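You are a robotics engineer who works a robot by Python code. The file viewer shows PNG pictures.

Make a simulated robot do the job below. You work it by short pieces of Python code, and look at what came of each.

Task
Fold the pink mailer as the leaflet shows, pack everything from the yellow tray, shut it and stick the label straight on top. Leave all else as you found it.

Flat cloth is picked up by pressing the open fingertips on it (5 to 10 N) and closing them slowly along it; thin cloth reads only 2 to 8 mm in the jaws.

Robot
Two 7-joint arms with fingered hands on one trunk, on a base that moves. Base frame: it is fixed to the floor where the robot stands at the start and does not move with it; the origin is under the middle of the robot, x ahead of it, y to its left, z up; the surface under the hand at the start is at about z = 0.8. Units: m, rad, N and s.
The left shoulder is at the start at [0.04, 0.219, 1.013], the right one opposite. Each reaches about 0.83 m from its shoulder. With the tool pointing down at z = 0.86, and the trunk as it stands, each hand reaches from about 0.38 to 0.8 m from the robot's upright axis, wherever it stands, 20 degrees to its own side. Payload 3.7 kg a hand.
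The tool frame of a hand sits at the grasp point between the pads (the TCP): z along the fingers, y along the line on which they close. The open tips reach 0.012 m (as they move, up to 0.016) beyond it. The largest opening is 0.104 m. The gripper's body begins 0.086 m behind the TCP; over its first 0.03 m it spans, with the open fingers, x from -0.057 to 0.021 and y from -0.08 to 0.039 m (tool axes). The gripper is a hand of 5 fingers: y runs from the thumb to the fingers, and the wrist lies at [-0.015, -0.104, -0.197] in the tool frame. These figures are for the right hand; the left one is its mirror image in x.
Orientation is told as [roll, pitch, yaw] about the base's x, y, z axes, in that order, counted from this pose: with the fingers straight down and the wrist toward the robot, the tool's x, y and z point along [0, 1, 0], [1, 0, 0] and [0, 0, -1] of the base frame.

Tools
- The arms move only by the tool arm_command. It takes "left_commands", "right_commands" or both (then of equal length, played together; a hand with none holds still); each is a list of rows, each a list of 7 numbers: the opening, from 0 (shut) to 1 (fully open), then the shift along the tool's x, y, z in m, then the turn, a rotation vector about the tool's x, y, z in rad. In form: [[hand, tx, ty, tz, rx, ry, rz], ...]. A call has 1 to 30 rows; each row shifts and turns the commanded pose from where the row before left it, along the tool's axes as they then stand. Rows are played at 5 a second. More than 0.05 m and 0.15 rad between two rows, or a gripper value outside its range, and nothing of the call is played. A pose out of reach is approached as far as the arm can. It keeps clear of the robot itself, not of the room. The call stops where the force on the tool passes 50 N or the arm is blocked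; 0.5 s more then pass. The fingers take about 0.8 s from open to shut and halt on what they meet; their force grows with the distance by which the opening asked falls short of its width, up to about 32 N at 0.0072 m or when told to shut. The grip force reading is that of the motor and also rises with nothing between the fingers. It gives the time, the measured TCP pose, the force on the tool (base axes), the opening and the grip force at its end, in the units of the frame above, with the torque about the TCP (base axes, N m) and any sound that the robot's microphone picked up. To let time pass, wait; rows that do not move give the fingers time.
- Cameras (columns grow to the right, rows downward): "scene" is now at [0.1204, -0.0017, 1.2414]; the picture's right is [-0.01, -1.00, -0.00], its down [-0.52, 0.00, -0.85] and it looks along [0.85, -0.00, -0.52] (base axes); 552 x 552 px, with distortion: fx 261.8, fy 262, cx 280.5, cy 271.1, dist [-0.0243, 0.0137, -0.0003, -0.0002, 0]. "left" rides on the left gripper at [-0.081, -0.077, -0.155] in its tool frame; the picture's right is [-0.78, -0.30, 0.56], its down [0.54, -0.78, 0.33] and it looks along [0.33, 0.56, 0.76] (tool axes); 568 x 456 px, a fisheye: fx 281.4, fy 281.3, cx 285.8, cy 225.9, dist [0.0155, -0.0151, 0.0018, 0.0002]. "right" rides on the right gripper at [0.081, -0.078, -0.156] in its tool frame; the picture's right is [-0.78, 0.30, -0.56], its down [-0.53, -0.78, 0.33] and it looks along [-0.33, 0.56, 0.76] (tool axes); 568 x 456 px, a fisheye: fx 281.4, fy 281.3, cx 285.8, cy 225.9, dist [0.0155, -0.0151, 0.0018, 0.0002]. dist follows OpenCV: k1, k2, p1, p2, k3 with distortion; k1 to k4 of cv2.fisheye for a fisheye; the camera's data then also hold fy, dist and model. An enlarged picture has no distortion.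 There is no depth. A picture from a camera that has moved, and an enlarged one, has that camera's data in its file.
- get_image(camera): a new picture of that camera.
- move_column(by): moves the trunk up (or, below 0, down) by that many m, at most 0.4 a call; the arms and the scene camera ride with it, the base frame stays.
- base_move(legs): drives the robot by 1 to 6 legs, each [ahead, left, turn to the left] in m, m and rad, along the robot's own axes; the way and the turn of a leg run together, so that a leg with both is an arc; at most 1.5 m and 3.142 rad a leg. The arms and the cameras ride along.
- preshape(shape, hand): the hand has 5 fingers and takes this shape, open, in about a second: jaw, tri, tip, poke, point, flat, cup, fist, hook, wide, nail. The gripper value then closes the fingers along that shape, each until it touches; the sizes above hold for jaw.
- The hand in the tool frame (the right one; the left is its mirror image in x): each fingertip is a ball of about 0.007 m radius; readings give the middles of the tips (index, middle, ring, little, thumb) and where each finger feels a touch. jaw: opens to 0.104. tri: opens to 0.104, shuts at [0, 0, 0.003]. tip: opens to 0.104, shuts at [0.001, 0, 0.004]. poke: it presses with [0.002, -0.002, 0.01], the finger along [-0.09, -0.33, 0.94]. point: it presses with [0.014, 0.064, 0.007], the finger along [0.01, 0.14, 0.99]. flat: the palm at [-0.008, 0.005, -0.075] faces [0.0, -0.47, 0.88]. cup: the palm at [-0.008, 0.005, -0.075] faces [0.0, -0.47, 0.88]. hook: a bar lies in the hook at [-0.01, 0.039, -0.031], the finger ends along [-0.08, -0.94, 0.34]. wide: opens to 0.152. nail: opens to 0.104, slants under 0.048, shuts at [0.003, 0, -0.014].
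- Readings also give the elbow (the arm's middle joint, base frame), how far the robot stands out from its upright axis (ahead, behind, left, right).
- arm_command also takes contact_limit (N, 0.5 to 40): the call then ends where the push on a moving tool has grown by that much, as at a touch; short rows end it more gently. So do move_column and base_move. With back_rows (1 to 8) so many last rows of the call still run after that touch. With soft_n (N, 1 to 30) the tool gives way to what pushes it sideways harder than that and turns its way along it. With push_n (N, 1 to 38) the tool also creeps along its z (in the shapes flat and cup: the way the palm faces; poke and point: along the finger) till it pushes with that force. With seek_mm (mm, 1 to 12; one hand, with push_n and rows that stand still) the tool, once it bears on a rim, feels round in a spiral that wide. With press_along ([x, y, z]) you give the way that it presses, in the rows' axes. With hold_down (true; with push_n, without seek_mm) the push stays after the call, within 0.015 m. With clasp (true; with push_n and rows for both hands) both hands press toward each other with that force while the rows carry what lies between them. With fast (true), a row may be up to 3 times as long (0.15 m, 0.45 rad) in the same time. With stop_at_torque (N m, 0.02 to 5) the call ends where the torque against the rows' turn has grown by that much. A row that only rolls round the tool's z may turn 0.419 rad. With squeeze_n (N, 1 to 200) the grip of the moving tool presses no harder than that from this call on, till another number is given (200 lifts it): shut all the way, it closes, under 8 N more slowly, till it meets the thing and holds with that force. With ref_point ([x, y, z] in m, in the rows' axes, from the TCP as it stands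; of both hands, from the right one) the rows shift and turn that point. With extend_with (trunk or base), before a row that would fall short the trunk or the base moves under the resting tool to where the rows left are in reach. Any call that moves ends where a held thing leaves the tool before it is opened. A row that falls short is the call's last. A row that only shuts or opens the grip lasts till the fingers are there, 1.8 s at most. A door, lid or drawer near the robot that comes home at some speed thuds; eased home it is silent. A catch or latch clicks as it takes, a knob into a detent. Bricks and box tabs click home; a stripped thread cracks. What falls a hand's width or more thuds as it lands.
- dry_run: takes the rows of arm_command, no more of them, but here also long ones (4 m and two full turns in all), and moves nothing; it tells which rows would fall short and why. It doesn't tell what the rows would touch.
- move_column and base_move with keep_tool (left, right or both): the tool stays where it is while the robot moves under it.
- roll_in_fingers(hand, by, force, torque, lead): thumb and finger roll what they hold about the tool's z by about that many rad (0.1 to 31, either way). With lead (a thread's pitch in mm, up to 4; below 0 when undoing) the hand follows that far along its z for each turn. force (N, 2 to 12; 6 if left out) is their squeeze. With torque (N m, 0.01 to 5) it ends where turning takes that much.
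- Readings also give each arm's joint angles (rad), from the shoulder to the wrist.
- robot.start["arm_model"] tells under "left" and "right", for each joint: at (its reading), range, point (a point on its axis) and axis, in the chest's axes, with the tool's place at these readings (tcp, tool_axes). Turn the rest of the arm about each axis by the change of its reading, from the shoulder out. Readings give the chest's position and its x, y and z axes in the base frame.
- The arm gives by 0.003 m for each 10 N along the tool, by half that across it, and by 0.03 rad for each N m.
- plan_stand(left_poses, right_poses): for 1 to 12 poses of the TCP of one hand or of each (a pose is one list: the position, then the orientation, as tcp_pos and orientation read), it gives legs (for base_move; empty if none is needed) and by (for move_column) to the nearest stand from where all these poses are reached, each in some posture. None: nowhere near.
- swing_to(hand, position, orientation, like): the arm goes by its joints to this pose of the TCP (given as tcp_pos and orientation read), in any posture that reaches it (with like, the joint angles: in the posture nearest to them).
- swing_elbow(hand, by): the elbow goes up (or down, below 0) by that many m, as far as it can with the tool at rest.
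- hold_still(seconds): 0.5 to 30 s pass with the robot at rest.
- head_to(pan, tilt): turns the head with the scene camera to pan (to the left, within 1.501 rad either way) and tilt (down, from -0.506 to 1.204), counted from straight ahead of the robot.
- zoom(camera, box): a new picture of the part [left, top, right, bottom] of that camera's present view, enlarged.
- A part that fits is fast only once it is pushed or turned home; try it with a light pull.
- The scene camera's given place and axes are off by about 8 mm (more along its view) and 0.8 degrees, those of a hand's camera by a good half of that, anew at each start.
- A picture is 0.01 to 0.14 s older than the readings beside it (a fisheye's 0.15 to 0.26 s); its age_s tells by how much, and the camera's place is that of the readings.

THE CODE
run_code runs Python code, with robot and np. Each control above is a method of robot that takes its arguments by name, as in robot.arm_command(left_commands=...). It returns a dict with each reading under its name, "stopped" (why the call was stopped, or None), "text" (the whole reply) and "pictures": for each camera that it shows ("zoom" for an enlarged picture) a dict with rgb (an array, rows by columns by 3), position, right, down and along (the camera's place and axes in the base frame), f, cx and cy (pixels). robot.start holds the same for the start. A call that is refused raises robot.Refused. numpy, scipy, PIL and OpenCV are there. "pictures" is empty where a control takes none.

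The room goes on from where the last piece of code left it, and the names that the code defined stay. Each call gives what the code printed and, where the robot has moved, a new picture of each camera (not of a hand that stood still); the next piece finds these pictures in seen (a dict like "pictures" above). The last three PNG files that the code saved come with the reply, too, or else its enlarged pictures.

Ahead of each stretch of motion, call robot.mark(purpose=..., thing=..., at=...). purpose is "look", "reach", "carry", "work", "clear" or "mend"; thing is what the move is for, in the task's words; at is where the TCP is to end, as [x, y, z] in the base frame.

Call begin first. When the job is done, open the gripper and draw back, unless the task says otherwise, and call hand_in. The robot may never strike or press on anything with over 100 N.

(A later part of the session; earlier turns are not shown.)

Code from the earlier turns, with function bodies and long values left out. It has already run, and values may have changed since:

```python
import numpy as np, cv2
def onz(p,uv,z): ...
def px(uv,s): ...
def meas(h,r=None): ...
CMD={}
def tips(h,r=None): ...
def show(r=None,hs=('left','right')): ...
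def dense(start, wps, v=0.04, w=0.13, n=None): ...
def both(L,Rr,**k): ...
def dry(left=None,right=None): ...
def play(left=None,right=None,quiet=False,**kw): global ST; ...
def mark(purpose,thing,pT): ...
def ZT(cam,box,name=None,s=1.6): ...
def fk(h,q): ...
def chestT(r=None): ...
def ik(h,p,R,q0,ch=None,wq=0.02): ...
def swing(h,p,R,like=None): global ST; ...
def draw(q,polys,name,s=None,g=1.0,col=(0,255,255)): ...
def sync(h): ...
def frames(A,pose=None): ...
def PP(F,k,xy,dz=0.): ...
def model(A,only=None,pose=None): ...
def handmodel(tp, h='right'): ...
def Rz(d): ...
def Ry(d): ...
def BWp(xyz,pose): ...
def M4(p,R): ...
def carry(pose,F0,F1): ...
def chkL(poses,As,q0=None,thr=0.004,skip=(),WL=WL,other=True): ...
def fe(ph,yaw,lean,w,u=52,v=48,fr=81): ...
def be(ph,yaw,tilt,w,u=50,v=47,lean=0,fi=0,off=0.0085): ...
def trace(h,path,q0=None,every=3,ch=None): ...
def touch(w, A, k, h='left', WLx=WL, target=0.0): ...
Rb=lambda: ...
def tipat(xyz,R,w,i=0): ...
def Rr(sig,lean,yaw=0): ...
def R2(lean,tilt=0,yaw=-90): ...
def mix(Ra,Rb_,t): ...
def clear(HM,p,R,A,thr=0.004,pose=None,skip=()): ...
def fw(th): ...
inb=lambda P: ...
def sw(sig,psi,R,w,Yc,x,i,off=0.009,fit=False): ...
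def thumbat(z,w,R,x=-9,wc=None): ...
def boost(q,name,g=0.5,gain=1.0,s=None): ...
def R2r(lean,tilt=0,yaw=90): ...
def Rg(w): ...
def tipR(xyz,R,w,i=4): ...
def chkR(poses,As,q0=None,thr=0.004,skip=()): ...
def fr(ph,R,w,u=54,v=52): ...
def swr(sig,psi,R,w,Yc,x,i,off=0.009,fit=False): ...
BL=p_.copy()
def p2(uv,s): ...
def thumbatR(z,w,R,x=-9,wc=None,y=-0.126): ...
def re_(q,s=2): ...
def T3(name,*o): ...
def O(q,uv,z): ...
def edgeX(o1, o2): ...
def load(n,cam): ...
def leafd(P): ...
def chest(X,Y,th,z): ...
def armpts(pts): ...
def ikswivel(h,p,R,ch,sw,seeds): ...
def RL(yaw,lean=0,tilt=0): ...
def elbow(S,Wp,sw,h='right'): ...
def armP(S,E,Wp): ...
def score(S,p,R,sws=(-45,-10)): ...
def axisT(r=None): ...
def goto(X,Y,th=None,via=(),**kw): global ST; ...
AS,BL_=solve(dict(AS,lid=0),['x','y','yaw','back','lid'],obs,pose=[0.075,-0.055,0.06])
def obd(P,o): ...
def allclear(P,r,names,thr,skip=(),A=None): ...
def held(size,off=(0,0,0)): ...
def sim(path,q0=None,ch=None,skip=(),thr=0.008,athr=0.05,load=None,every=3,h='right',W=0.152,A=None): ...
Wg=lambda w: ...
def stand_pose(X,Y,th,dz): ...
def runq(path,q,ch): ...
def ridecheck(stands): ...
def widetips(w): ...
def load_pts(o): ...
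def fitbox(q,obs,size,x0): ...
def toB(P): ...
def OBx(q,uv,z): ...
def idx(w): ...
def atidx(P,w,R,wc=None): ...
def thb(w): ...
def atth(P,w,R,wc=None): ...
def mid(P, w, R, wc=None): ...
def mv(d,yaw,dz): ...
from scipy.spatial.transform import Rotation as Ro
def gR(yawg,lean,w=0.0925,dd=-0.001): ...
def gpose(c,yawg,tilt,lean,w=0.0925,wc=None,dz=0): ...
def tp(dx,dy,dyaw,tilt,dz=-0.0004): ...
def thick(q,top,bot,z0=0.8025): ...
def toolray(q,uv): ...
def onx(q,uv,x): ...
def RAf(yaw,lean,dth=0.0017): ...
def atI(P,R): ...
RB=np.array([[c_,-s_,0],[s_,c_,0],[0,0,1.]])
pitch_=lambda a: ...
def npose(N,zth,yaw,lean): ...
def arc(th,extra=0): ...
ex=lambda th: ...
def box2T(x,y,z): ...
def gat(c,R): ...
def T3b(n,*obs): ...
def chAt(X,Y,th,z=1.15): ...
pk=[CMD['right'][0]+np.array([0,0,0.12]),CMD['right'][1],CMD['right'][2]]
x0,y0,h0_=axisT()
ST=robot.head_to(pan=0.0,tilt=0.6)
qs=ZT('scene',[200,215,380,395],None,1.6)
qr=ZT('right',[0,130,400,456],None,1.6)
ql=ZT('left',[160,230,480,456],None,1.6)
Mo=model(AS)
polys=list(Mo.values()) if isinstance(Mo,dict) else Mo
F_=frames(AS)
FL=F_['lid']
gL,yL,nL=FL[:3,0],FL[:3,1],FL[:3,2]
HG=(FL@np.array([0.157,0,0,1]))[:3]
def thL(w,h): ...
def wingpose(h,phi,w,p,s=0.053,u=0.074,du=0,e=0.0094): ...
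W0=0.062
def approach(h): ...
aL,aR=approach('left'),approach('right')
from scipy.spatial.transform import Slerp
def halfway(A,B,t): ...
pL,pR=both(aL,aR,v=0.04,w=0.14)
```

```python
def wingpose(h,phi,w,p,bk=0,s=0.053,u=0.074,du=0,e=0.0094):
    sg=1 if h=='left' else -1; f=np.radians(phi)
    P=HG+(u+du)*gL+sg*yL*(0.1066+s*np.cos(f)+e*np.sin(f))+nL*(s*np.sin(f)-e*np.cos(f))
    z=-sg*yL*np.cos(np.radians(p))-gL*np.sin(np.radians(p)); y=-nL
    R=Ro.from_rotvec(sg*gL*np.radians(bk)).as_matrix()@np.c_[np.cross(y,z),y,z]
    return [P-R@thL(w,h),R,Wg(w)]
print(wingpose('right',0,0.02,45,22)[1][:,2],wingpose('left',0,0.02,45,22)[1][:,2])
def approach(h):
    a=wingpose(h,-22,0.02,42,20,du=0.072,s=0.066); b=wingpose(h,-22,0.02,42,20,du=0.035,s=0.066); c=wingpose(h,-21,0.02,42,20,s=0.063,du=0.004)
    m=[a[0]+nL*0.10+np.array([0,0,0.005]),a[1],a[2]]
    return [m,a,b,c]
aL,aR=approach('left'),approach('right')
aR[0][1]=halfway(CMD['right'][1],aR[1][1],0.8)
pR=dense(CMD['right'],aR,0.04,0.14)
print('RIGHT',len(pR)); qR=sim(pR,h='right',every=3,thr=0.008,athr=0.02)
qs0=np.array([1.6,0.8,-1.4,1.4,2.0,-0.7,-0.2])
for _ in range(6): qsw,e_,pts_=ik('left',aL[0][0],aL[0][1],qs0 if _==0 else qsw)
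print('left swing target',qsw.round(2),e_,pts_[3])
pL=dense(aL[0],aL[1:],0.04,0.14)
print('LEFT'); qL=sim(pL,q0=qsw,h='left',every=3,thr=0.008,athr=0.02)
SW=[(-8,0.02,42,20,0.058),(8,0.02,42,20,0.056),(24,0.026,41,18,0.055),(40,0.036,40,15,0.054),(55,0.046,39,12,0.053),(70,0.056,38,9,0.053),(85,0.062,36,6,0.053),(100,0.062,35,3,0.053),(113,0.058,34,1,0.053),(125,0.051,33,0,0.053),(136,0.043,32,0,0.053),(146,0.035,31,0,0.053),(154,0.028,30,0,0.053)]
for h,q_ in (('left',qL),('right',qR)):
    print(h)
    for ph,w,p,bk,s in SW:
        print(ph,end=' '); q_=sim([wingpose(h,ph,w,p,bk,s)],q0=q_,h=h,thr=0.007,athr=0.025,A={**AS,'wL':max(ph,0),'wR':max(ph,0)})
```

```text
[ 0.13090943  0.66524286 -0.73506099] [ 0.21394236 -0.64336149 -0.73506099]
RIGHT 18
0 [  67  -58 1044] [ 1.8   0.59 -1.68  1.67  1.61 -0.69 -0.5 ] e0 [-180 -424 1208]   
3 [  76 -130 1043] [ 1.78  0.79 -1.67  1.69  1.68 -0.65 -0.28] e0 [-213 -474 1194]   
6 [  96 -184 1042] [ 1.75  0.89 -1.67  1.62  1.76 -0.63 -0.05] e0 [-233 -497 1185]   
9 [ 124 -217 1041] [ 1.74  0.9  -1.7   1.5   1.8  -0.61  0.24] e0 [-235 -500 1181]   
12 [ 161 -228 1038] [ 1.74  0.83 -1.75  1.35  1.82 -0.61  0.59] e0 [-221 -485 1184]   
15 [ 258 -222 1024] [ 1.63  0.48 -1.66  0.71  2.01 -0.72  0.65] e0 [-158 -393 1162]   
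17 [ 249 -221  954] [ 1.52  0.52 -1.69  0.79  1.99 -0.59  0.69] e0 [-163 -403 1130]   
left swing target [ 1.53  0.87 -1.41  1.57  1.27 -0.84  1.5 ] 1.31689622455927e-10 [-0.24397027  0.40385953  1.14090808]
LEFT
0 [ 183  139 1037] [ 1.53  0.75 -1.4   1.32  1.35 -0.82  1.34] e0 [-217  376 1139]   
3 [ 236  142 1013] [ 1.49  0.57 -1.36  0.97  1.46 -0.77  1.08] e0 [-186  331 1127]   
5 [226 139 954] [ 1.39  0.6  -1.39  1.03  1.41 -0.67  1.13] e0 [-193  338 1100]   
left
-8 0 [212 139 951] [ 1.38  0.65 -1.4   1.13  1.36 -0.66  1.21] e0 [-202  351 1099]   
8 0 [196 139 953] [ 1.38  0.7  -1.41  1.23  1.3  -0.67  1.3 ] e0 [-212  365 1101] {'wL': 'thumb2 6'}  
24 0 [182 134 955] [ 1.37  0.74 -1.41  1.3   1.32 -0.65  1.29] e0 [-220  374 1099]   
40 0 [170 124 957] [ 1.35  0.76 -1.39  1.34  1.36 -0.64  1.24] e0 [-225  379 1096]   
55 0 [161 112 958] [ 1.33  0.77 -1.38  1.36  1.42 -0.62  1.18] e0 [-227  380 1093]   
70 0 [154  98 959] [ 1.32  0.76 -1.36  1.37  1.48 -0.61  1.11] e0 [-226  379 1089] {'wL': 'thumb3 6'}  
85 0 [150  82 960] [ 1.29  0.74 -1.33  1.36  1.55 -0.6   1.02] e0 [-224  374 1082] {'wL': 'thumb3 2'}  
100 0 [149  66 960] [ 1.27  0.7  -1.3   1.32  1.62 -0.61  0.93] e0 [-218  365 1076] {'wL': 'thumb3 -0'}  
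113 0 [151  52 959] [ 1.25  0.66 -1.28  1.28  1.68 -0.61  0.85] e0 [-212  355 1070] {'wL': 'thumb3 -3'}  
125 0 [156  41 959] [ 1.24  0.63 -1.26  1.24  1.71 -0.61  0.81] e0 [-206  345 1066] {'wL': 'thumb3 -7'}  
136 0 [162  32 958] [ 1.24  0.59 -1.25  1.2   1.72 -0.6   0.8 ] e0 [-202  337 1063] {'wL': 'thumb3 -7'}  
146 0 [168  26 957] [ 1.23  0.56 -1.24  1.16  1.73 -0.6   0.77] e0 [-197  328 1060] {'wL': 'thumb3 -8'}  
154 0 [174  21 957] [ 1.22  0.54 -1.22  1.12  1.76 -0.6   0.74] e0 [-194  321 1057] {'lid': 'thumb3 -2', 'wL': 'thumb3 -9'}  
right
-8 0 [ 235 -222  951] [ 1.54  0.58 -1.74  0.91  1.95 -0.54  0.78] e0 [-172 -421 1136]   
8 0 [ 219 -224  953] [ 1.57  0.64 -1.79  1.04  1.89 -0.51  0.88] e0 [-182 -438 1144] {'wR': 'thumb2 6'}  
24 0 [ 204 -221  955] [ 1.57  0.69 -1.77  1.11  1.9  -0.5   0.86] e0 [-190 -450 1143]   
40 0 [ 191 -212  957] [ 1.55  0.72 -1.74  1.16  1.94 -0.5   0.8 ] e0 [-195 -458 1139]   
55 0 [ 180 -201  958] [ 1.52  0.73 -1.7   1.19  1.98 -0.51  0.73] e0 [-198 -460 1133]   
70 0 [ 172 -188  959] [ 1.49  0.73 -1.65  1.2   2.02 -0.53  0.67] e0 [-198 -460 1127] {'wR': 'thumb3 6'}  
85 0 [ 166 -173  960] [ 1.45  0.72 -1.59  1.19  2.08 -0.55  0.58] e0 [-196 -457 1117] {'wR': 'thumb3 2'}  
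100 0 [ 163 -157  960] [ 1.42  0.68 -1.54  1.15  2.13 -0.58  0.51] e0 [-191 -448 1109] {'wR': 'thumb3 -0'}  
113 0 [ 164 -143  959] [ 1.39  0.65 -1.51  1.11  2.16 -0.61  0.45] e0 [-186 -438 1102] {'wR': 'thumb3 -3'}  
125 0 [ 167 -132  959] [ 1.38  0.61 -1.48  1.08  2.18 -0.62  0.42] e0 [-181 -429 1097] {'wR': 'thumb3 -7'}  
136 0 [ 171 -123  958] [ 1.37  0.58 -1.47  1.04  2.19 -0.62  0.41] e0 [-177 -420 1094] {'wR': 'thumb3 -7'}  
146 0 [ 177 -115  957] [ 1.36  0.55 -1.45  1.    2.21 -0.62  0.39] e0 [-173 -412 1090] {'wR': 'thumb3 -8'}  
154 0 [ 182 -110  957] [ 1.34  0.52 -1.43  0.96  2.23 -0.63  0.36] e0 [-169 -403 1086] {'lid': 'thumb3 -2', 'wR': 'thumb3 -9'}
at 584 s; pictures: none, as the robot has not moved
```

```python
print(thb(0.02),widetips(0.021)[4],widetips(0.063)[4],widetips(0.021)[0])
def thL(w,h): return widetips(w+0.001)[4]*([-1,1,1] if h=='left' else 1)
aL,aR=approach('left'),approach('right')
aR[0][1]=halfway(CMD['right'][1],aR[1][1],0.8)
pR=dense(CMD['right'],aR,0.04,0.14)
print('RIGHT',len(pR)); qR=sim(pR,h='right',every=4,thr=0.008,athr=0.02)
qsw=np.array([1.6,0.8,-1.4,1.4,1.4,-0.7,1.2])
for _ in range(6): qsw,e_,pts_=ik('left',aL[0][0],aL[0][1],qsw)
print('left swing target',qsw.round(2),e_,pts_[3])
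pL=dense(aL[0],aL[1:],0.04,0.14)
print('LEFT'); qL=sim(pL,q0=qsw,h='left',every=3,thr=0.008,athr=0.02)
for h,q_ in (('left',qL),('right',qR)):
    print(h)
    for ph,w,p,bk,s in SW:
        print(ph,end=' '); q_=sim([wingpose(h,ph,w,p,bk,s)],q0=q_,h=h,thr=0.007,athr=0.025,A={**AS,'wL':max(ph,0),'wR':max(ph,0)})
# the left arm without a change of posture
print('LEFT same branch'); aL2=approach('left'); aL2[0][1]=halfway(CMD['left'][1],aL2[1][1],0.8)
q_=sim(dense(CMD['left'],aL2,0.04,0.14),h='left',every=3,thr=0.0,athr=0.0)
```

```text
[ 0.     -0.047   0.0032] [ 0.     -0.0185  0.0025] [ 0.     -0.0395  0.0025] [0.006  0.0175 0.0035]
RIGHT 18
0 [  67  -57 1044] [ 1.8   0.59 -1.68  1.67  1.61 -0.69 -0.5 ] e0 [-180 -423 1208]   
4 [  76 -145 1044] [ 1.77  0.83 -1.68  1.7   1.68 -0.64 -0.17] e0 [-222 -484 1192]   
8 [  99 -200 1043] [ 1.76  0.93 -1.7   1.63  1.73 -0.61  0.22] e0 [-243 -506 1185]   
12 [ 134 -220 1041] [ 1.77  0.89 -1.76  1.5   1.7  -0.6   0.74] e0 [-236 -499 1187]   
16 [ 230 -214  997] [ 1.62  0.61 -1.72  0.99  1.86 -0.61  0.9 ] e0 [-175 -427 1158]   
17 [ 222 -212  956] [ 1.56  0.62 -1.75  1.03  1.83 -0.53  0.92] e0 [-178 -432 1141] {'wR': 'thumb2 -6'}  
left swing target [ 1.56  0.91 -1.45  1.69  1.21 -0.86  1.62] 3.4628185880514814e-11 [-0.25422824  0.41295852  1.14647763]
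LEFT
0 [ 157  127 1040] [ 1.56  0.8  -1.44  1.47  1.29 -0.83  1.47] e0 [-229  389 1145]   
3 [ 210  130 1015] [ 1.51  0.65 -1.42  1.17  1.39 -0.76  1.26] e0 [-199  352 1133]   
4 [206 130 984] [ 1.46  0.67 -1.44  1.19  1.35 -0.71  1.29] e0 [-203  356 1119] {'wL': 'thumb2 4'}  
5 [200 128 956] [ 1.41  0.68 -1.46  1.22  1.3  -0.66  1.33] e0 [-206  358 1107] {'wL': 'thumb2 -6'}  
left
-8 0 [186 127 954] [ 1.4   0.72 -1.46  1.3   1.25 -0.66  1.4 ] e0 [-214  369 1106] {'wL': 'thumb3 -8'}  
8 0 [170 127 956] [ 1.4   0.76 -1.46  1.39  1.2  -0.67  1.47] e0 [-224  380 1107] {'wL': 'thumb3 -8'}  
24 0 [158 124 958] [ 1.39  0.8  -1.46  1.44  1.23 -0.65  1.44] e0 [-231  387 1106] {'wL': 'thumb3 -8'}  
40 0 [150 117 959] [ 1.38  0.81 -1.45  1.45  1.3  -0.62  1.36] e0 [-234  390 1104] {'wL': 'thumb2 -4'}  
55 0 [146 107 960] [ 1.36  0.8  -1.43  1.45  1.37 -0.6   1.27] e0 [-234  389 1100] {'wL': 'thumb3 0'}  
70 0 [143  95 960] [ 1.35  0.79 -1.41  1.43  1.45 -0.59  1.18] e0 [-231  385 1096] {'wL': 'thumb3 0'}  
85 0 [142  80 960] [ 1.32  0.76 -1.38  1.4   1.54 -0.57  1.07] e0 [-227  379 1088] {'wL': 'thumb3 0'}  
100 0 [142  64 960] [ 1.29  0.73 -1.35  1.36  1.62 -0.58  0.97] e0 [-221  370 1082] {'wL': 'thumb3 0'}  
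113 0 [142  51 960] [ 1.28  0.69 -1.33  1.33  1.67 -0.58  0.9 ] e0 [-216  362 1076] {'wL': 'thumb3 0'}  
125 0 [143  40 960] [ 1.27  0.67 -1.32  1.32  1.69 -0.58  0.88] e0 [-212  356 1073] {'wL': 'thumb3 0'}  
136 0 [145  31 960] [ 1.26  0.65 -1.32  1.31  1.69 -0.56  0.89] e0 [-209  351 1070] {'lid': 'middle3 7', 'wL': 'thumb3 0'}  
146 0 [147  24 960] [ 1.25  0.63 -1.31  1.3   1.69 -0.54  0.89] e0 [-207  347 1068] {'lid': 'middle3 5', 'wL': 'thumb3 0'}  
154 0 [150  19 959] [ 1.25  0.62 -1.3   1.28  1.7  -0.53  0.88] e0 [-205  343 1065] {'lid': 'index3 4', 'wL': 'thumb3 0'}  
right
-8 0 [ 208 -214  954] [ 1.58  0.67 -1.79  1.13  1.78 -0.49  1.01] e0 [-186 -445 1146] {'wR': 'thumb3 -8'}  
8 0 [ 192 -215  956] [ 1.61  0.72 -1.83  1.23  1.72 -0.47  1.1 ] e0 [-196 -458 1153] {'wR': 'thumb3 -8'}  
24 0 [ 180 -214  958] [ 1.6   0.76 -1.81  1.28  1.75 -0.47  1.05] e0 [-203 -468 1151] {'wR': 'thumb3 -8'}  
40 0 [ 171 -208  959] [ 1.57  0.78 -1.75  1.29  1.82 -0.48  0.94] e0 [-206 -472 1143] {'wR': 'thumb2 -4'}  
55 0 [ 165 -199  960] [ 1.53  0.78 -1.7   1.28  1.89 -0.5   0.83] e0 [-206 -472 1135] {'wR': 'thumb3 0'}  
70 0 [ 161 -187  960] [ 1.49  0.76 -1.64  1.26  1.95 -0.52  0.74] e0 [-204 -468 1126] {'wR': 'thumb3 0'}  
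85 0 [ 158 -173  960] [ 1.44  0.74 -1.57  1.24  2.02 -0.55  0.63] e0 [-201 -463 1115] {'wR': 'thumb3 0'}  
100 0 [ 156 -157  960] [ 1.41  0.71 -1.52  1.2   2.07 -0.58  0.55] e0 [-196 -454 1107] {'wR': 'thumb3 0'}  
113 0 [ 154 -143  960] [ 1.38  0.68 -1.49  1.18  2.11 -0.6   0.51] e0 [-191 -447 1101] {'wR': 'thumb3 0'}  
125 0 [ 154 -132  960] [ 1.37  0.65 -1.48  1.16  2.12 -0.6   0.49] e0 [-188 -441 1097] {'wR': 'thumb3 0'}  
136 0 [ 155 -123  960] [ 1.36  0.64 -1.47  1.16  2.13 -0.58  0.49] e0 [-186 -437 1094] {'lid': 'index3 7', 'wR': 'thumb3 0'}  
146 0 [ 156 -116  960] [ 1.35  0.62 -1.46  1.15  2.13 -0.57  0.49] e0 [-184 -432 1091] {'lid': 'middle3 5', 'wR': 'thumb3 0'}  
154 0 [ 158 -111  959] [ 1.34  0.61 -1.45  1.14  2.15 -0.57  0.48] e0 [-183 -429 1088] {'lid': 'index3 4', 'wR': 'thumb3 0'}  
LEFT same branch
0 [ -83   36 1071] [ 1.87  1.11 -1.71  2.17 -1.06  0.51  2.37] e0 [-312  448 1190]   
3 [ -55   68 1067] [ 1.91  1.18 -1.82  2.14 -1.14  0.41  2.73] e0 [-332  458 1188]   
6 [  -9   93 1061] [ 2.25  1.08 -2.3   2.04 -1.02  0.18  3.  ] e0 [-329  445 1237]   
9 [  48  112 1052] [ 2.34  0.88 -2.54  1.89 -0.55  0.03  3.  ] e0 [-300  410 1281]   
11 [  90  121 1045] [ 2.29  0.76 -2.57  1.74 -0.25  0.03  3.  ] e4 [-274  385 1289]   
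12 [ 112  124 1041] [ 2.25  0.71 -2.57  1.65 -0.11  0.04  3.  ] e8 [-259  373 1287]   
13 [ 145  127 1038] [ 2.18  0.64 -2.57  1.51  0.05  0.07  3.  ] e12 [-239  354 1283]   
14 [ 185  129 1034] [ 2.1   0.55 -2.57  1.33  0.21  0.12  3.  ] e19 [-215  331 1271]   
15 [ 210  130 1026] [ 2.04  0.5  -2.57  1.25  0.35  0.11  3.  ] e29 [-201  318 1259]   
16 [208 130 996] [ 1.99  0.49 -2.57  1.25  0.37  0.07  3.  ] e25 [-195  316 1247]   
17 [200 128 956] [ 1.94  0.48 -2.57  1.25  0.37  0.04  3.  ] e15 [-188  312 1233] {'wL': 'thumb2 -6'}
at 584 s; pictures: none, as the robot has not moved
```

```python
def approach(h):
    a=wingpose(h,-28,0.02,42,13,du=0.070,s=0.066); b=wingpose(h,-29,0.02,42,13,du=0.035,s=0.066); c=wingpose(h,-28,0.02,42,13,s=0.064,du=0.004)
    m=[a[0]+nL*0.15+np.array([0,0,-0.01]),a[1],a[2]]
    return [m,a,b,c]
aL,aR=approach('left'),approach('right')
aR[0][1]=halfway(CMD['right'][1],aR[1][1],0.7)
pR=dense(CMD['right'],aR,0.04,0.14)
print('RIGHT',len(pR)); qR=sim(pR,h='right',every=4,thr=0.008,athr=0.02)
for _ in range(6): qsw,e_,pts_=ik('left',aL[0][0],aL[0][1],qsw)
print('left swing target',qsw.round(2),e_,pts_[3],aL[0][0])
qa=np.array(ST['left_joint angles']); cp,cR=chestT()
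print(len(fk('left',qa)))
HMl=handmodel(widetips(0.021),'left')
for t in np.linspace(0,1,9):
    o_=fk('left',qa+t*(qsw-qa)); p_=cp+cR@o_[0]; R_=cR@o_[1]; pts=o_[2]@cR.T+cp
    P2,r2=armP(pts[1],pts[3],pts[5])
    print(round(t,2),(p_*1000).round(),allclear(p_+HMl[0]@R_.T,HMl[1],HMl[2],0.06),allclear(P2,r2,['arm']*24,0.06))
pL=dense(aL[0],aL[1:],0.04,0.14)
print('LEFT'); qL=sim(pL,q0=qsw,h='left',every=3,thr=0.008,athr=0.03)
SW=[(-16,0.02,42,13,0.061),(-2,0.02,42,13,0.058),(13,0.02,42,13,0.056),(28,0.028,41,12,0.055),(43,0.038,40,11,0.054),(57,0.047,39,9,0.053),(71,0.056,38,7,0.053),(85,0.062,36,5,0.053),(100,0.062,35,3,0.053),(113,0.057,34,1,0.053),(125,0.049,33,0,0.053),(136,0.041,32,0,0.053),(146,0.033,31,0,0.053),(154,0.026,30,0,0.053)]
q_=qL
for ph,w,p,bk,s in SW[:6]:
    print(ph,end=' '); q_=sim([wingpose('left',ph,w,p,bk,s)],q0=q_,h='left',thr=0.007,athr=0.03,A={**AS,'wL':max(ph+12,0)})
```

```text
RIGHT 18
0 [  67  -58 1043] [ 1.8   0.59 -1.68  1.67  1.63 -0.69 -0.52] e0 [-180 -423 1208]   
4 [  71 -152 1039] [ 1.76  0.85 -1.67  1.69  1.75 -0.67 -0.27] e0 [-225 -488 1189]   
8 [  81 -207 1033] [ 1.74  0.96 -1.69  1.64  1.84 -0.64  0.08] e0 [-251 -514 1179]   
12 [ 131 -215 1028] [ 1.73  0.87 -1.73  1.43  1.89 -0.62  0.49] e0 [-229 -494 1178]   
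16 [ 236 -207  994] [ 1.57  0.52 -1.65  0.78  2.1  -0.71  0.54] e0 [-163 -403 1146]   
17 [ 229 -206  955] [ 1.51  0.54 -1.65  0.82  2.1  -0.64  0.53] e0 [-166 -409 1128] {'wR': 'thumb2 3'}  
left swing target [ 1.53  1.01 -1.45  1.82  1.29 -0.8   1.52] 6.549172705972956e-12 [-0.27766495  0.43084364  1.14031792] [0.06930068 0.11552301 1.02991051]
3
0.0 [ -88.   26. 1072.] {} {}
0.12 [ -77.    2. 1112.] {} {}
0.25 [ -50.   -3. 1151.] {} {}
0.38 [ -10.    9. 1176.] {} {}
0.5 [  33.   33. 1180.] {} {}
0.62 [  70.   63. 1162.] {} {}
0.75 [  92.   90. 1124.] {} {}
0.88 [  92.  109. 1076.] {} {}
1.0 [  69.  116. 1030.] {'wL': 'middle2 58'} {}
LEFT
0 [ 116  119 1030] [ 1.52  0.9  -1.44  1.61  1.38 -0.78  1.37] e0 [-250  409 1139]   
3 [ 205  124 1026] [ 1.5   0.64 -1.38  1.1   1.57 -0.79  1.01] e0 [-196  348 1132]   
6 [214 124 982] [ 1.43  0.61 -1.38  1.03  1.58 -0.72  0.94] e0 [-193  339 1111]   
7 [209 123 955] [ 1.38  0.62 -1.39  1.06  1.56 -0.67  0.95] e0 [-196  342 1099] {'wL': 'thumb2 3'}  
-16 0 [195 126 953] [ 1.38  0.67 -1.4   1.14  1.53 -0.66  1.01] e0 [-206  356 1099] {'wL': 'thumb2 -7'}  
-2 0 [181 126 955] [ 1.38  0.72 -1.41  1.24  1.48 -0.65  1.08] e0 [-215  368 1101] {'wL': 'thumb2 -7'}  
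13 0 [166 125 957] [ 1.38  0.76 -1.43  1.33  1.43 -0.65  1.16] e0 [-224  379 1103] {'wL': 'thumb2 -3'}  
28 0 [157 121 958] [ 1.37  0.79 -1.42  1.37  1.43 -0.64  1.17] e0 [-229  385 1101] {'wL': 'thumb2 5'}  
43 0 [150 114 959] [ 1.36  0.8  -1.42  1.41  1.44 -0.62  1.18] e0 [-232  387 1100]   
57 0 [146 104 960] [ 1.35  0.79 -1.4   1.41  1.48 -0.61  1.13] e0 [-232  386 1097]
at 584 s; pictures: none, as the robot has not moved
```

```python
def approach(h):
    a=wingpose(h,-31,0.02,42,13,du=0.070,s=0.066); b=wingpose(h,-32,0.02,42,13,du=0.035,s=0.066); c=wingpose(h,-31,0.02,42,13,s=0.064,du=0.004)
    m=[a[0]+nL*0.153+np.array([0,0,-0.01]),a[1],a[2]]
    return [m,a,b,c]
aL,aR=approach('left'),approach('right')
aR[0][1]=halfway(CMD['right'][1],aR[1][1],0.75)
mark('reach','pink mailer',aR[-1][0])
r=play(None,dense(CMD['right'],[aR[0]],0.04,0.145))
mark('reach','pink mailer',aL[-1][0])
swing('left',aL[0][0],aL[0][1],like=qsw)
pL,pR=both(aL[1:],aR[1:],v=0.035,w=0.14)
print(len(pL)); print(dry(pL,pR))
sim(pL,h='left',every=9,thr=0.006,athr=0.02); sim(pR,h='right',every=9,thr=0.006,athr=0.02)
```

```text
t 587.5 stopped None
right pos [  91.  -215.2 1031.2] ypr [12.8 -8.8 30.4] F [-0.2 -0.5  0.3] Tq [0.03 0.02 0.  ] w 0.0195 ff 0.0 elb [-253. -516. 1173.] q [1.724, 0.976, -1.691, 1.623, 1.772, -0.637, 0.524]
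  | right joints allow a turn about the tool's z of: [2.618, -1.745]
t 591.9 stopped None
left pos [  68.4  112.1 1029.3] ypr [ 16.9   7.2 -46.2] F [-0.2  0.5  1.1] Tq [ 0.   -0.03  0.03] w 0.0201 ff 0.1 elb [-281.  427. 1136.] q [1.524, 1.005, -1.424, 1.829, 1.285, -0.819, 1.527]
8
every row is in reach
left fingertips at the last pose, as now bent (base frame): [[0.897, -0.066, 0.954], [0.897, -0.055, 0.942], [0.896, -0.041, 0.933], [0.898, -0.021, 0.93], [0.862, -0.06, 0.955]]
right fingertips at the last pose, as now bent (base frame): [[0.814, -0.375, 0.954], [0.807, -0.385, 0.942], [0.801, -0.397, 0.933], [0.793, -0.415, 0.93], [0.781, -0.363, 0.955]]
0 [ 117  117 1030] [ 1.52  0.89 -1.42  1.6   1.37 -0.8   1.37] e0 [-249  407 1134]   
7 [211 121 955] [ 1.38  0.6  -1.37  1.03  1.56 -0.69  0.94] e0 [-195  338 1095] {'wL': 'thumb2 5'}  
0 [ 138 -212 1030] [ 1.71  0.85 -1.69  1.39  1.89 -0.65  0.47] e0 [-224 -488 1172]   
7 [ 232 -204  955] [ 1.5   0.52 -1.62  0.79  2.08 -0.66  0.52] e0 [-165 -404 1123] {'wR': 'thumb2 5'}
at 592 s; pictures: scene, right, left
```

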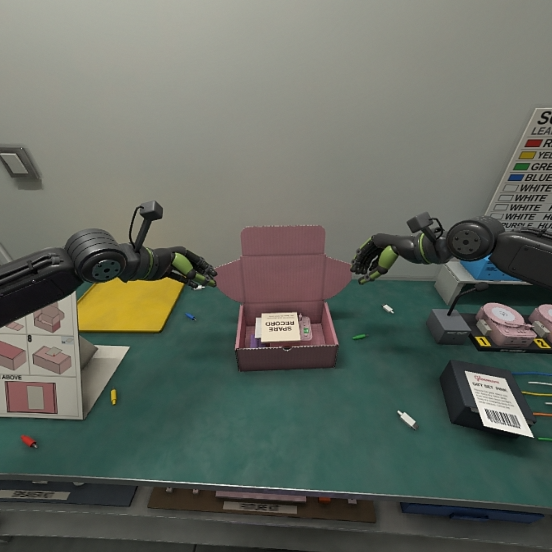

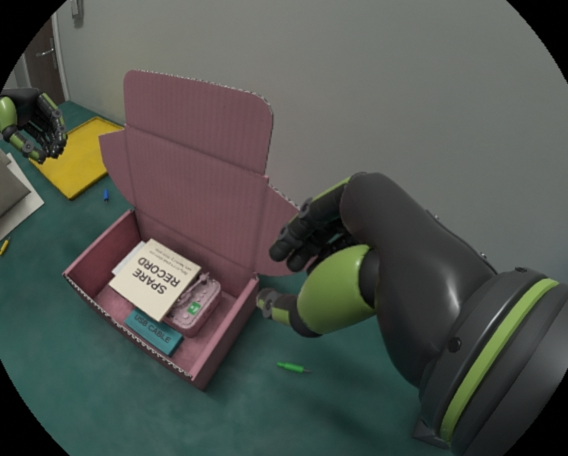

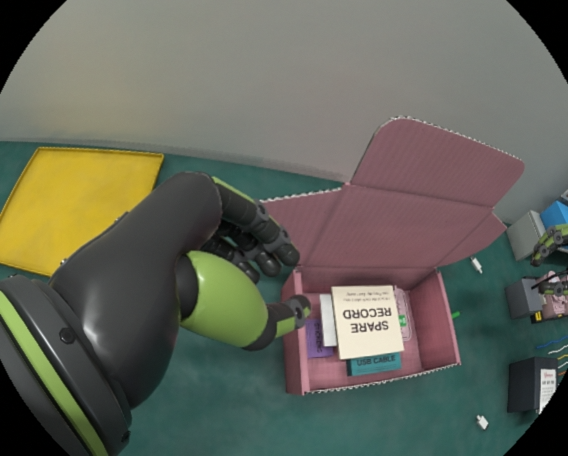

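```python
r=play(pL,pR)
sL=[wingpose('left',ph,w,p,bk,s) for ph,w,p,bk,s in SW]; sR=[wingpose('right',ph,w,p,bk,s) for ph,w,p,bk,s in SW]
if r['stopped'] is None and np.linalg.norm(ST['left_force'])<2.5 and np.linalg.norm(ST['right_force'])<2.5:
    mark('work','pink mailer',sR[8][0])
    r=play(sL[:9],sR[:9])
print(tips('left')[4],tips('right')[4])
qs=ZT('scene',[190,205,390,405],'t0.png',1.6)
```

```text
t 594.0 stopped None
left pos [213.3 123.  953.7] ypr [ 16.8   7.2 -46.2] F [ 0.3 -0.6 -0.1] Tq [-0.02  0.    0.03] w 0.0201 ff 0.1 elb [-201.  342. 1103.] q [1.382, 0.613, -1.395, 1.049, 1.571, -0.66, 0.946]
right pos [ 232.2 -204.2  957.2] ypr [-9.3  7.2 46.5] F [ 0.2 -0.3 -1.2] Tq [-0.02  0.03  0.03] w 0.0195 ff 0.2 elb [-165. -408. 1133.] q [1.504, 0.534, -1.644, 0.812, 2.091, -0.644, 0.522]
  | left joints allow a turn about the tool's z of: [0.873, -1.047]
  | right joints allow a turn about the tool's z of: [0.698, -0.524]
t 596.3 stopped None
left pos [141.2  63.6 959.8] ypr [  6.6   7.4 -54.5] F [1.2 0.4 1. ] Tq [0.01 0.04 0.01] w 0.0642 ff 0.1 elb [-226.  370. 1088.] q [1.292, 0.733, -1.358, 1.375, 1.618, -0.567, 0.974]
right pos [ 156.1 -157.   960.4] ypr [ 0.6  7.5 54.8] F [ 2.3 -0.7  1.5] Tq [0.03 0.08 0.04] w 0.0629 ff 0.0 elb [-198. -457. 1114.] q [1.424, 0.712, -1.564, 1.216, 2.1, -0.555, 0.552]
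  | left_touch: [-, -, -, -, [0.0054, -0.0491, 0.0031]]
  | right_touch: [-, -, -, -, [-0.005, -0.0481, 0.0026]]
  | left joints allow a turn about the tool's z of: [1.396, -1.571]
  | right joints allow a turn about the tool's z of: [1.396, -1.047]
[0.10010299 0.05585882 0.96369575] [ 0.1149889  -0.15447688  0.96508454]
at 597 s; pictures: scene, right, left, t0.png
```

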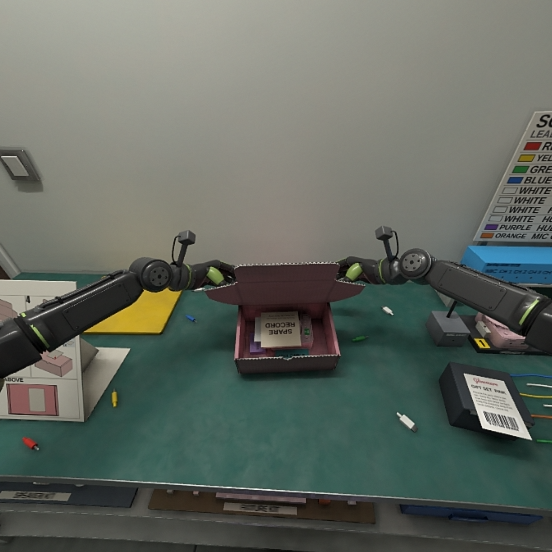

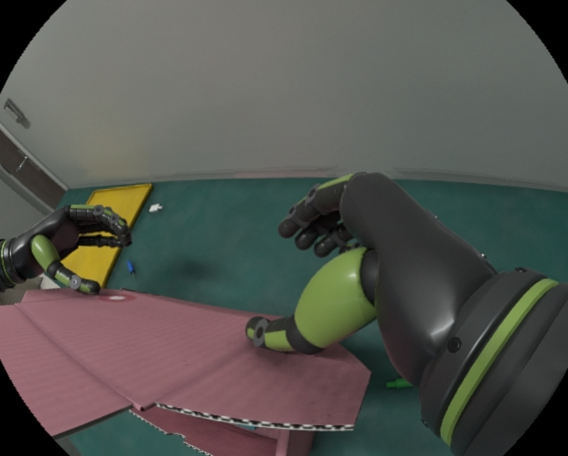

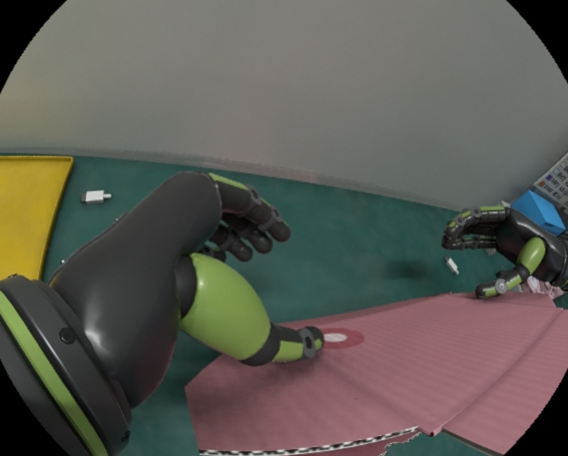

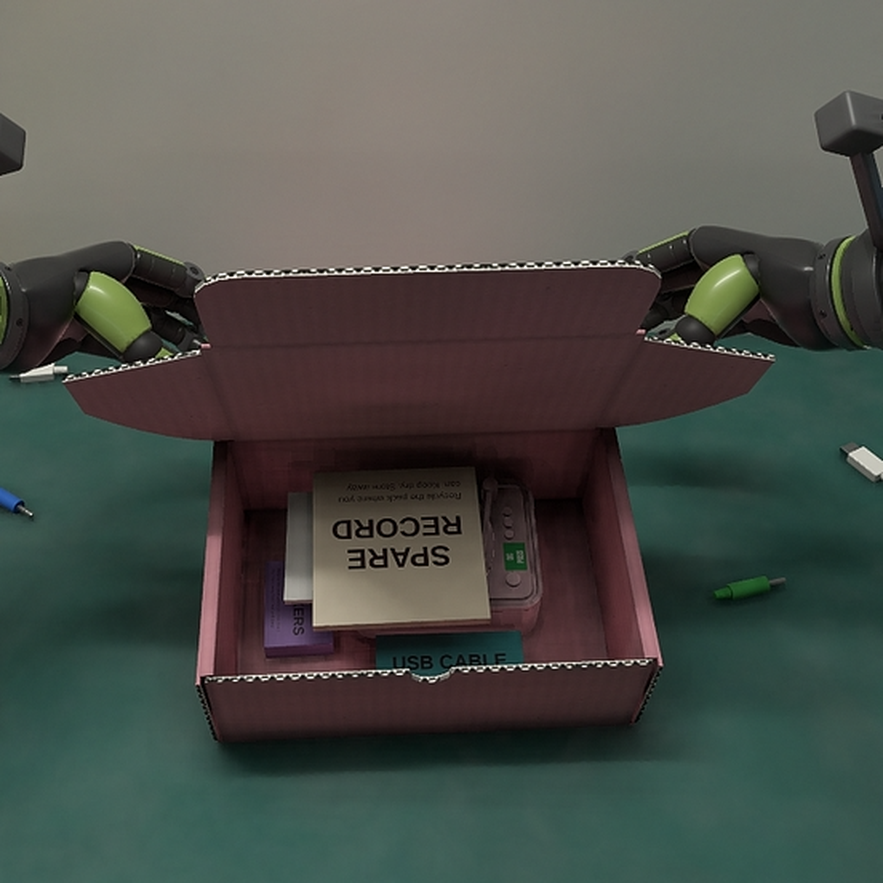

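```python
qs=ZT('scene',[190,235,390,435],'t0.png',1.6)
qr=ZT('right',[0,230,400,456],'t1.png',1.6)
ql=ZT('left',[170,230,568,456],'t2.png',1.6)
```

```text
at 597 s; pictures: t0.png, t1.png, t2.png
```

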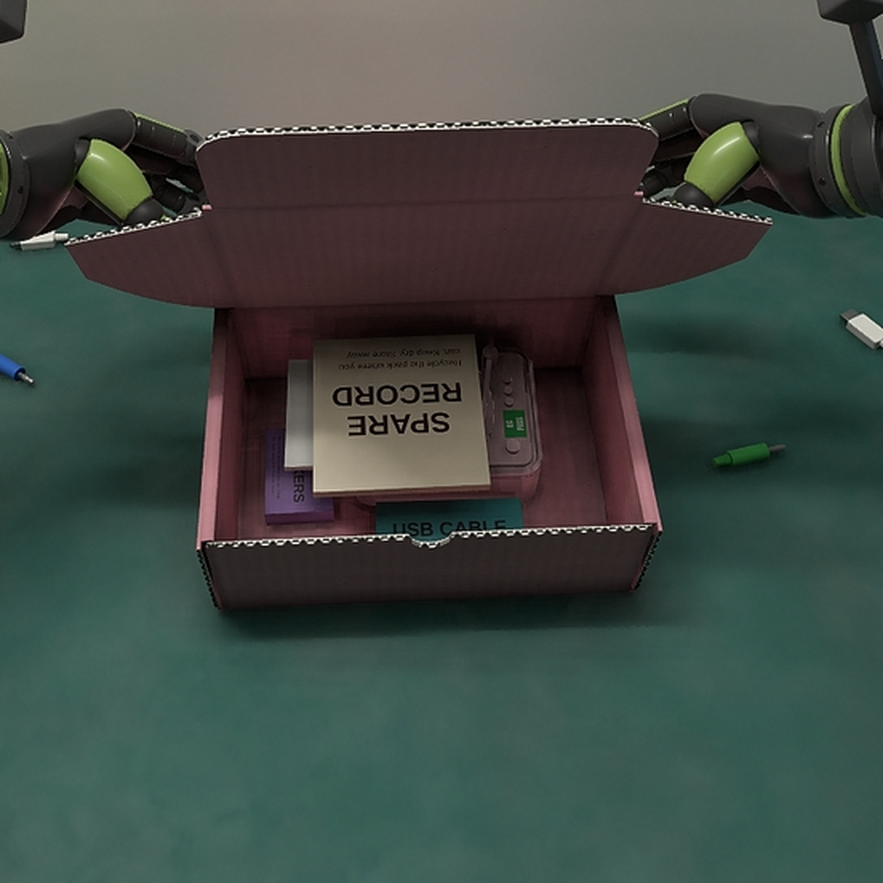

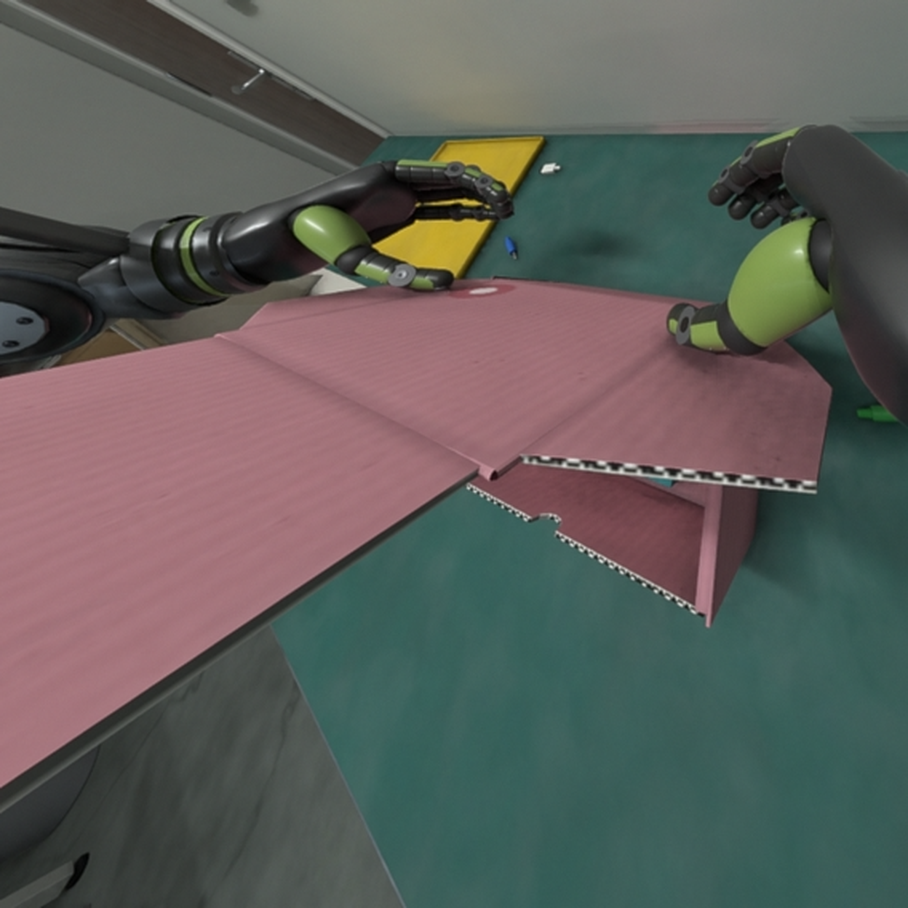

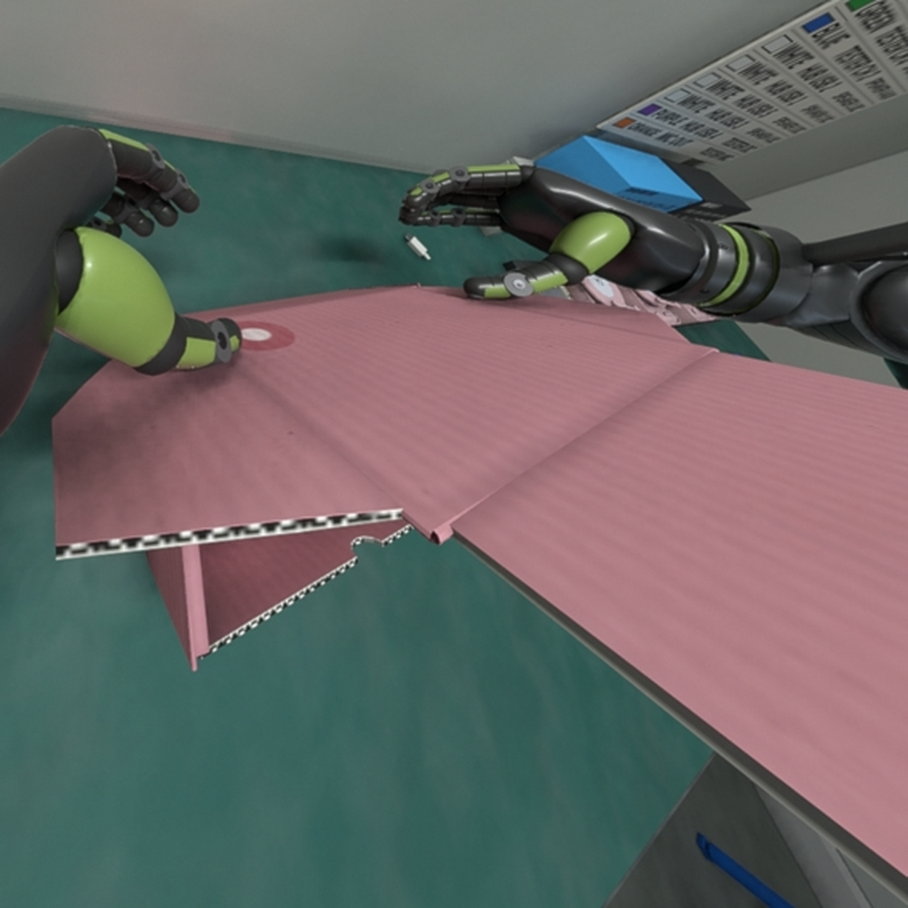

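```python
from scipy.optimize import least_squares
print(PP(F_,'wL',(268.4,180.5)) if np.linalg.norm(PP(F_,'wL',(268.4,180.5)))<3 else PP(F_,'wL',(0.2684,0.1805)))
def ptm(F,k,xy,dz=0): return (F[k]@np.array([xy[0]/1000,xy[1]/1000,dz,1]))[:3]
def fitall(obs,free,A0,pose0=None,pitch0=0,fixpitch=False,fixpose=False):
    pose0=np.array(BL if pose0 is None else pose0,float)
    def un(v):
        A=dict(A0); A.update(zip(free,v[4:])); pose=np.array([v[0]/1000,v[1]/1000,np.radians(v[2])]) if not fixpose else pose0
        F=frames(A,pose); pv=ptm(F,'front',(-74.2,0)); pv[2]=0.7997; ax=Rz(np.degrees(pose[2]))@np.array([0,-1.,0])
        Tm=np.eye(4); Tm[:3,:3]=Ro.from_rotvec(ax*np.radians(0 if fixpitch else v[3])).as_matrix(); Tm[:3,3]=pv-Tm[:3,:3]@pv
        return A,pose,{k:Tm@M for k,M in F.items()}
    def fun(v):
        F=un(v)[2]; r=[]
        for q,uv,k,xy in obs:
            P=ptm(F,k,xy); A_=onz(q,px(uv,q['s']),0.5); d=A_-q['position']; d/=np.linalg.norm(d); w=P-q['position']; r+=list((w-d*(w@d))*1000)
        return np.r_[r,0.001*(v-v0)]
    v0=np.r_[pose0[0]*1000,pose0[1]*1000,np.degrees(pose0[2]),pitch0,[A0.get(k,0) for k in free]]
    s_=least_squares(fun,v0); print('pose',s_.x[:3].round(1),'pitch',s_.x[3].round(1),dict(zip(free,s_.x[4:].round(1).tolist())),'res',np.linalg.norm(s_.fun[:3*len(obs)].reshape(-1,3),axis=1).round(1))
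    return un(s_.x)
obs=[(qs,(206,544),'front',(-156.7,115.3)),(qs,(656,527),'front',(-156.7,-115.3)),(qs,(219,607),'front',(-74.2,115.3)),(qs,(637,588),'front',(-74.2,-115.3)),
(qs,(69,241),'wL',(268.4,180.5)),(qs,(772,222),'wR',(268.4,-180.5)),(qs,(202,208),'lid',(299.5,106.6)),(qs,(643,195),'lid',(299.5,-106.6)),(qs,(430,127),'tuck',(376,0)),
(qr,(816,487),'wR',(268.4,-180.5)),(qr,(494,475),'lid',(299.5,-106.6)),(qr,(705,615),'front',(-156.7,-115.3)),(qr,(496,277),'back',(157,115.3)),
(ql,(57,552),'wL',(268.4,180.5)),(ql,(437,537),'lid',(299.5,106.6)),(ql,(200,657),'front',(-156.7,115.3)),(ql,(716,352),'lid',(299.5,-106.6))]
A1,pose1,F1=fitall(obs,['lid','wL','wR','tuck'],{**AS,'lid':25,'wL':15,'wR':15,'tuck':0},pitch0=12)
```

```text
[0.15622361 0.13513335 0.99407061]
pose [ 74.1 -50.4   3.9] pitch 14.9 {'lid': 20.5, 'wL': 2.2, 'wR': 3.8, 'tuck': -3.0} res [2.3 1.6 2.7 4.2 2.4 1.3 0.7 0.4 0.6 2.1 2.9 1.9 4.  1.5 1.  2.6 1. ]
at 597 s; pictures: none, as the robot has not moved
```

```python
ST=robot.hold_still(seconds=0.8); show()
H1=ptm(F1,'lid',(157,0)); print('hinge',H1)
M=0
for h in ('left','right'):
    p_,R_=meas(h)[:2]; tch=[t for t in ST[h+'_touch'] if t is not None and not isinstance(t,str)] if isinstance(ST[h+'_touch'],list) else ST[h+'_touch']
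    P=p_+R_@np.array(tch[-1]); Fm=RB.T@np.array(ST[h+'_mean force']); print(h,P,Fm, 'on lid',(np.linalg.inv(F1['lid'])@np.r_[P,1])[:3])
    M+=np.cross(P-H1,-Fm)[1]
print('moment on lid',M)
```

```text
t 597.5 stopped None
left pos [141.6  64.1 959.4] ypr [  6.9   7.4 -54.5] F [1.1 0.3 0.8] Tq [-0.02 -0.01  0.03] w 0.0608 ff 0.1 elb [-226.  370. 1088.] q [1.292, 0.733, -1.36, 1.375, 1.614, -0.565, 0.977]
right pos [ 156.5 -157.   960.2] ypr [ 0.3  7.5 54.5] F [ 1.9 -0.4  1.7] Tq [ 0.01  0.07 -0.05] w 0.0614 ff 0.1 elb [-198. -455. 1116.] q [1.426, 0.712, -1.566, 1.218, 2.096, -0.552, 0.557]
  | left_mean force: [1.23, -0.68, 0.47]
  | left_touch: [-, -, -, -, [0.0057, -0.045, 0.0047]]
  | right_mean force: [2.19, -0.47, 1.53]
  | right_touch: [-, -, -, -, [-0.0062, -0.0451, 0.0039]]
hinge [ 0.12738272 -0.04677153  0.92058969]
left [0.09642347 0.05807405 0.95792637] [ 1.38238687 -0.25358734  0.47      ] on lid [0.20119881 0.10672731 0.00091896]
right [ 0.1108001  -0.15764739  0.95884128] [2.22578332 0.25077605 1.53      ] on lid [ 0.20224076 -0.10947207  0.00087356]
moment on lid -0.17667576807121207
at 597 s; pictures: scene
```

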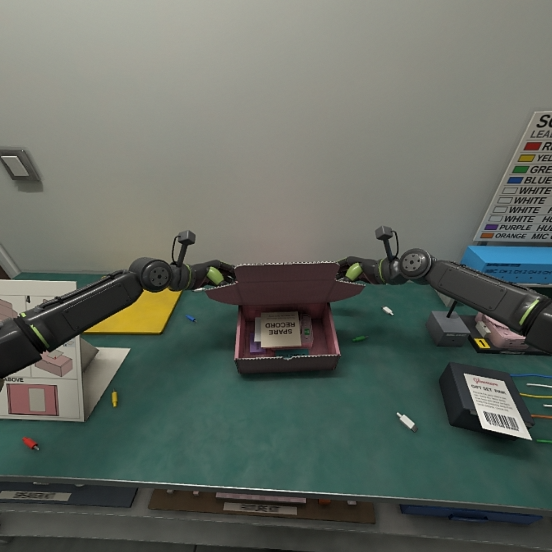

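```python
def back(h):
    a=wingpose(h,100,0.062,35,3,0.053); c=wingpose(h,-31,0.02,42,13,s=0.064,du=0.004)
    p0,R0_,g0=CMD[h]; out=[]
    T0=p0+R0_@thL(0.062,h); T1=c[0]+c[1]@thL(0.02,h); d=T1-T0; dx=np.array([d[0],0,d[2]]); dy=d-dx
    ws=[0.058,0.054,0.050,0.046,0.042,0.038,0.034,0.030,0.025,0.020,0.020]
    for t,w in zip([0.07,0.15,0.23,0.30,0.37,0.44,0.52,0.62,0.74,0.87,1.0],ws):
        R_=halfway(R0_,c[1],t); out.append([T0+dx*t+dy*t**2.5-R_@thL(w,h),R_,Wg(w)])
    return out
bL,bR=back('left'),back('right')
print(dry(bL,bR))
mark('mend','pink mailer',bR[-1][0])
r=play(bL,bR)
qs=ZT('scene',[190,205,390,405],'t0.png',1.6)
```

```text
every row is in reach
left fingertips at the last pose, as now bent (base frame): [[0.917, -0.067, 0.952], [0.916, -0.055, 0.939], [0.916, -0.041, 0.931], [0.918, -0.021, 0.927], [0.842, -0.059, 0.957]]
right fingertips at the last pose, as now bent (base frame): [[0.833, -0.385, 0.952], [0.825, -0.394, 0.94], [0.819, -0.407, 0.931], [0.812, -0.425, 0.928], [0.763, -0.354, 0.958]]
t 600.1 stopped None
left pos [212.1 121.8 954.5] ypr [ 16.5   7.4 -46.5] F [ 0.8 -0.3  0. ] Tq [-0.    0.01 -0.02] w 0.0175 ff 0.1 elb [-197.  337. 1101.] q [1.367, 0.609, -1.363, 1.044, 1.564, -0.674, 0.93]
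right pos [ 233.1 -205.1  953.6] ypr [-9.2  7.2 46.5] F [-0.8  0.6  0.1] Tq [-0.    0.03 -0.03] w 0.0213 ff 0.1 elb [-166. -410. 1124.] q [1.485, 0.536, -1.607, 0.813, 2.059, -0.649, 0.525]
  | left joints allow a turn about the tool's z of: [0.873, -1.047]
  | right joints allow a turn about the tool's z of: [0.698, -0.524]
at 600 s; pictures: scene, right, left, t0.png
```

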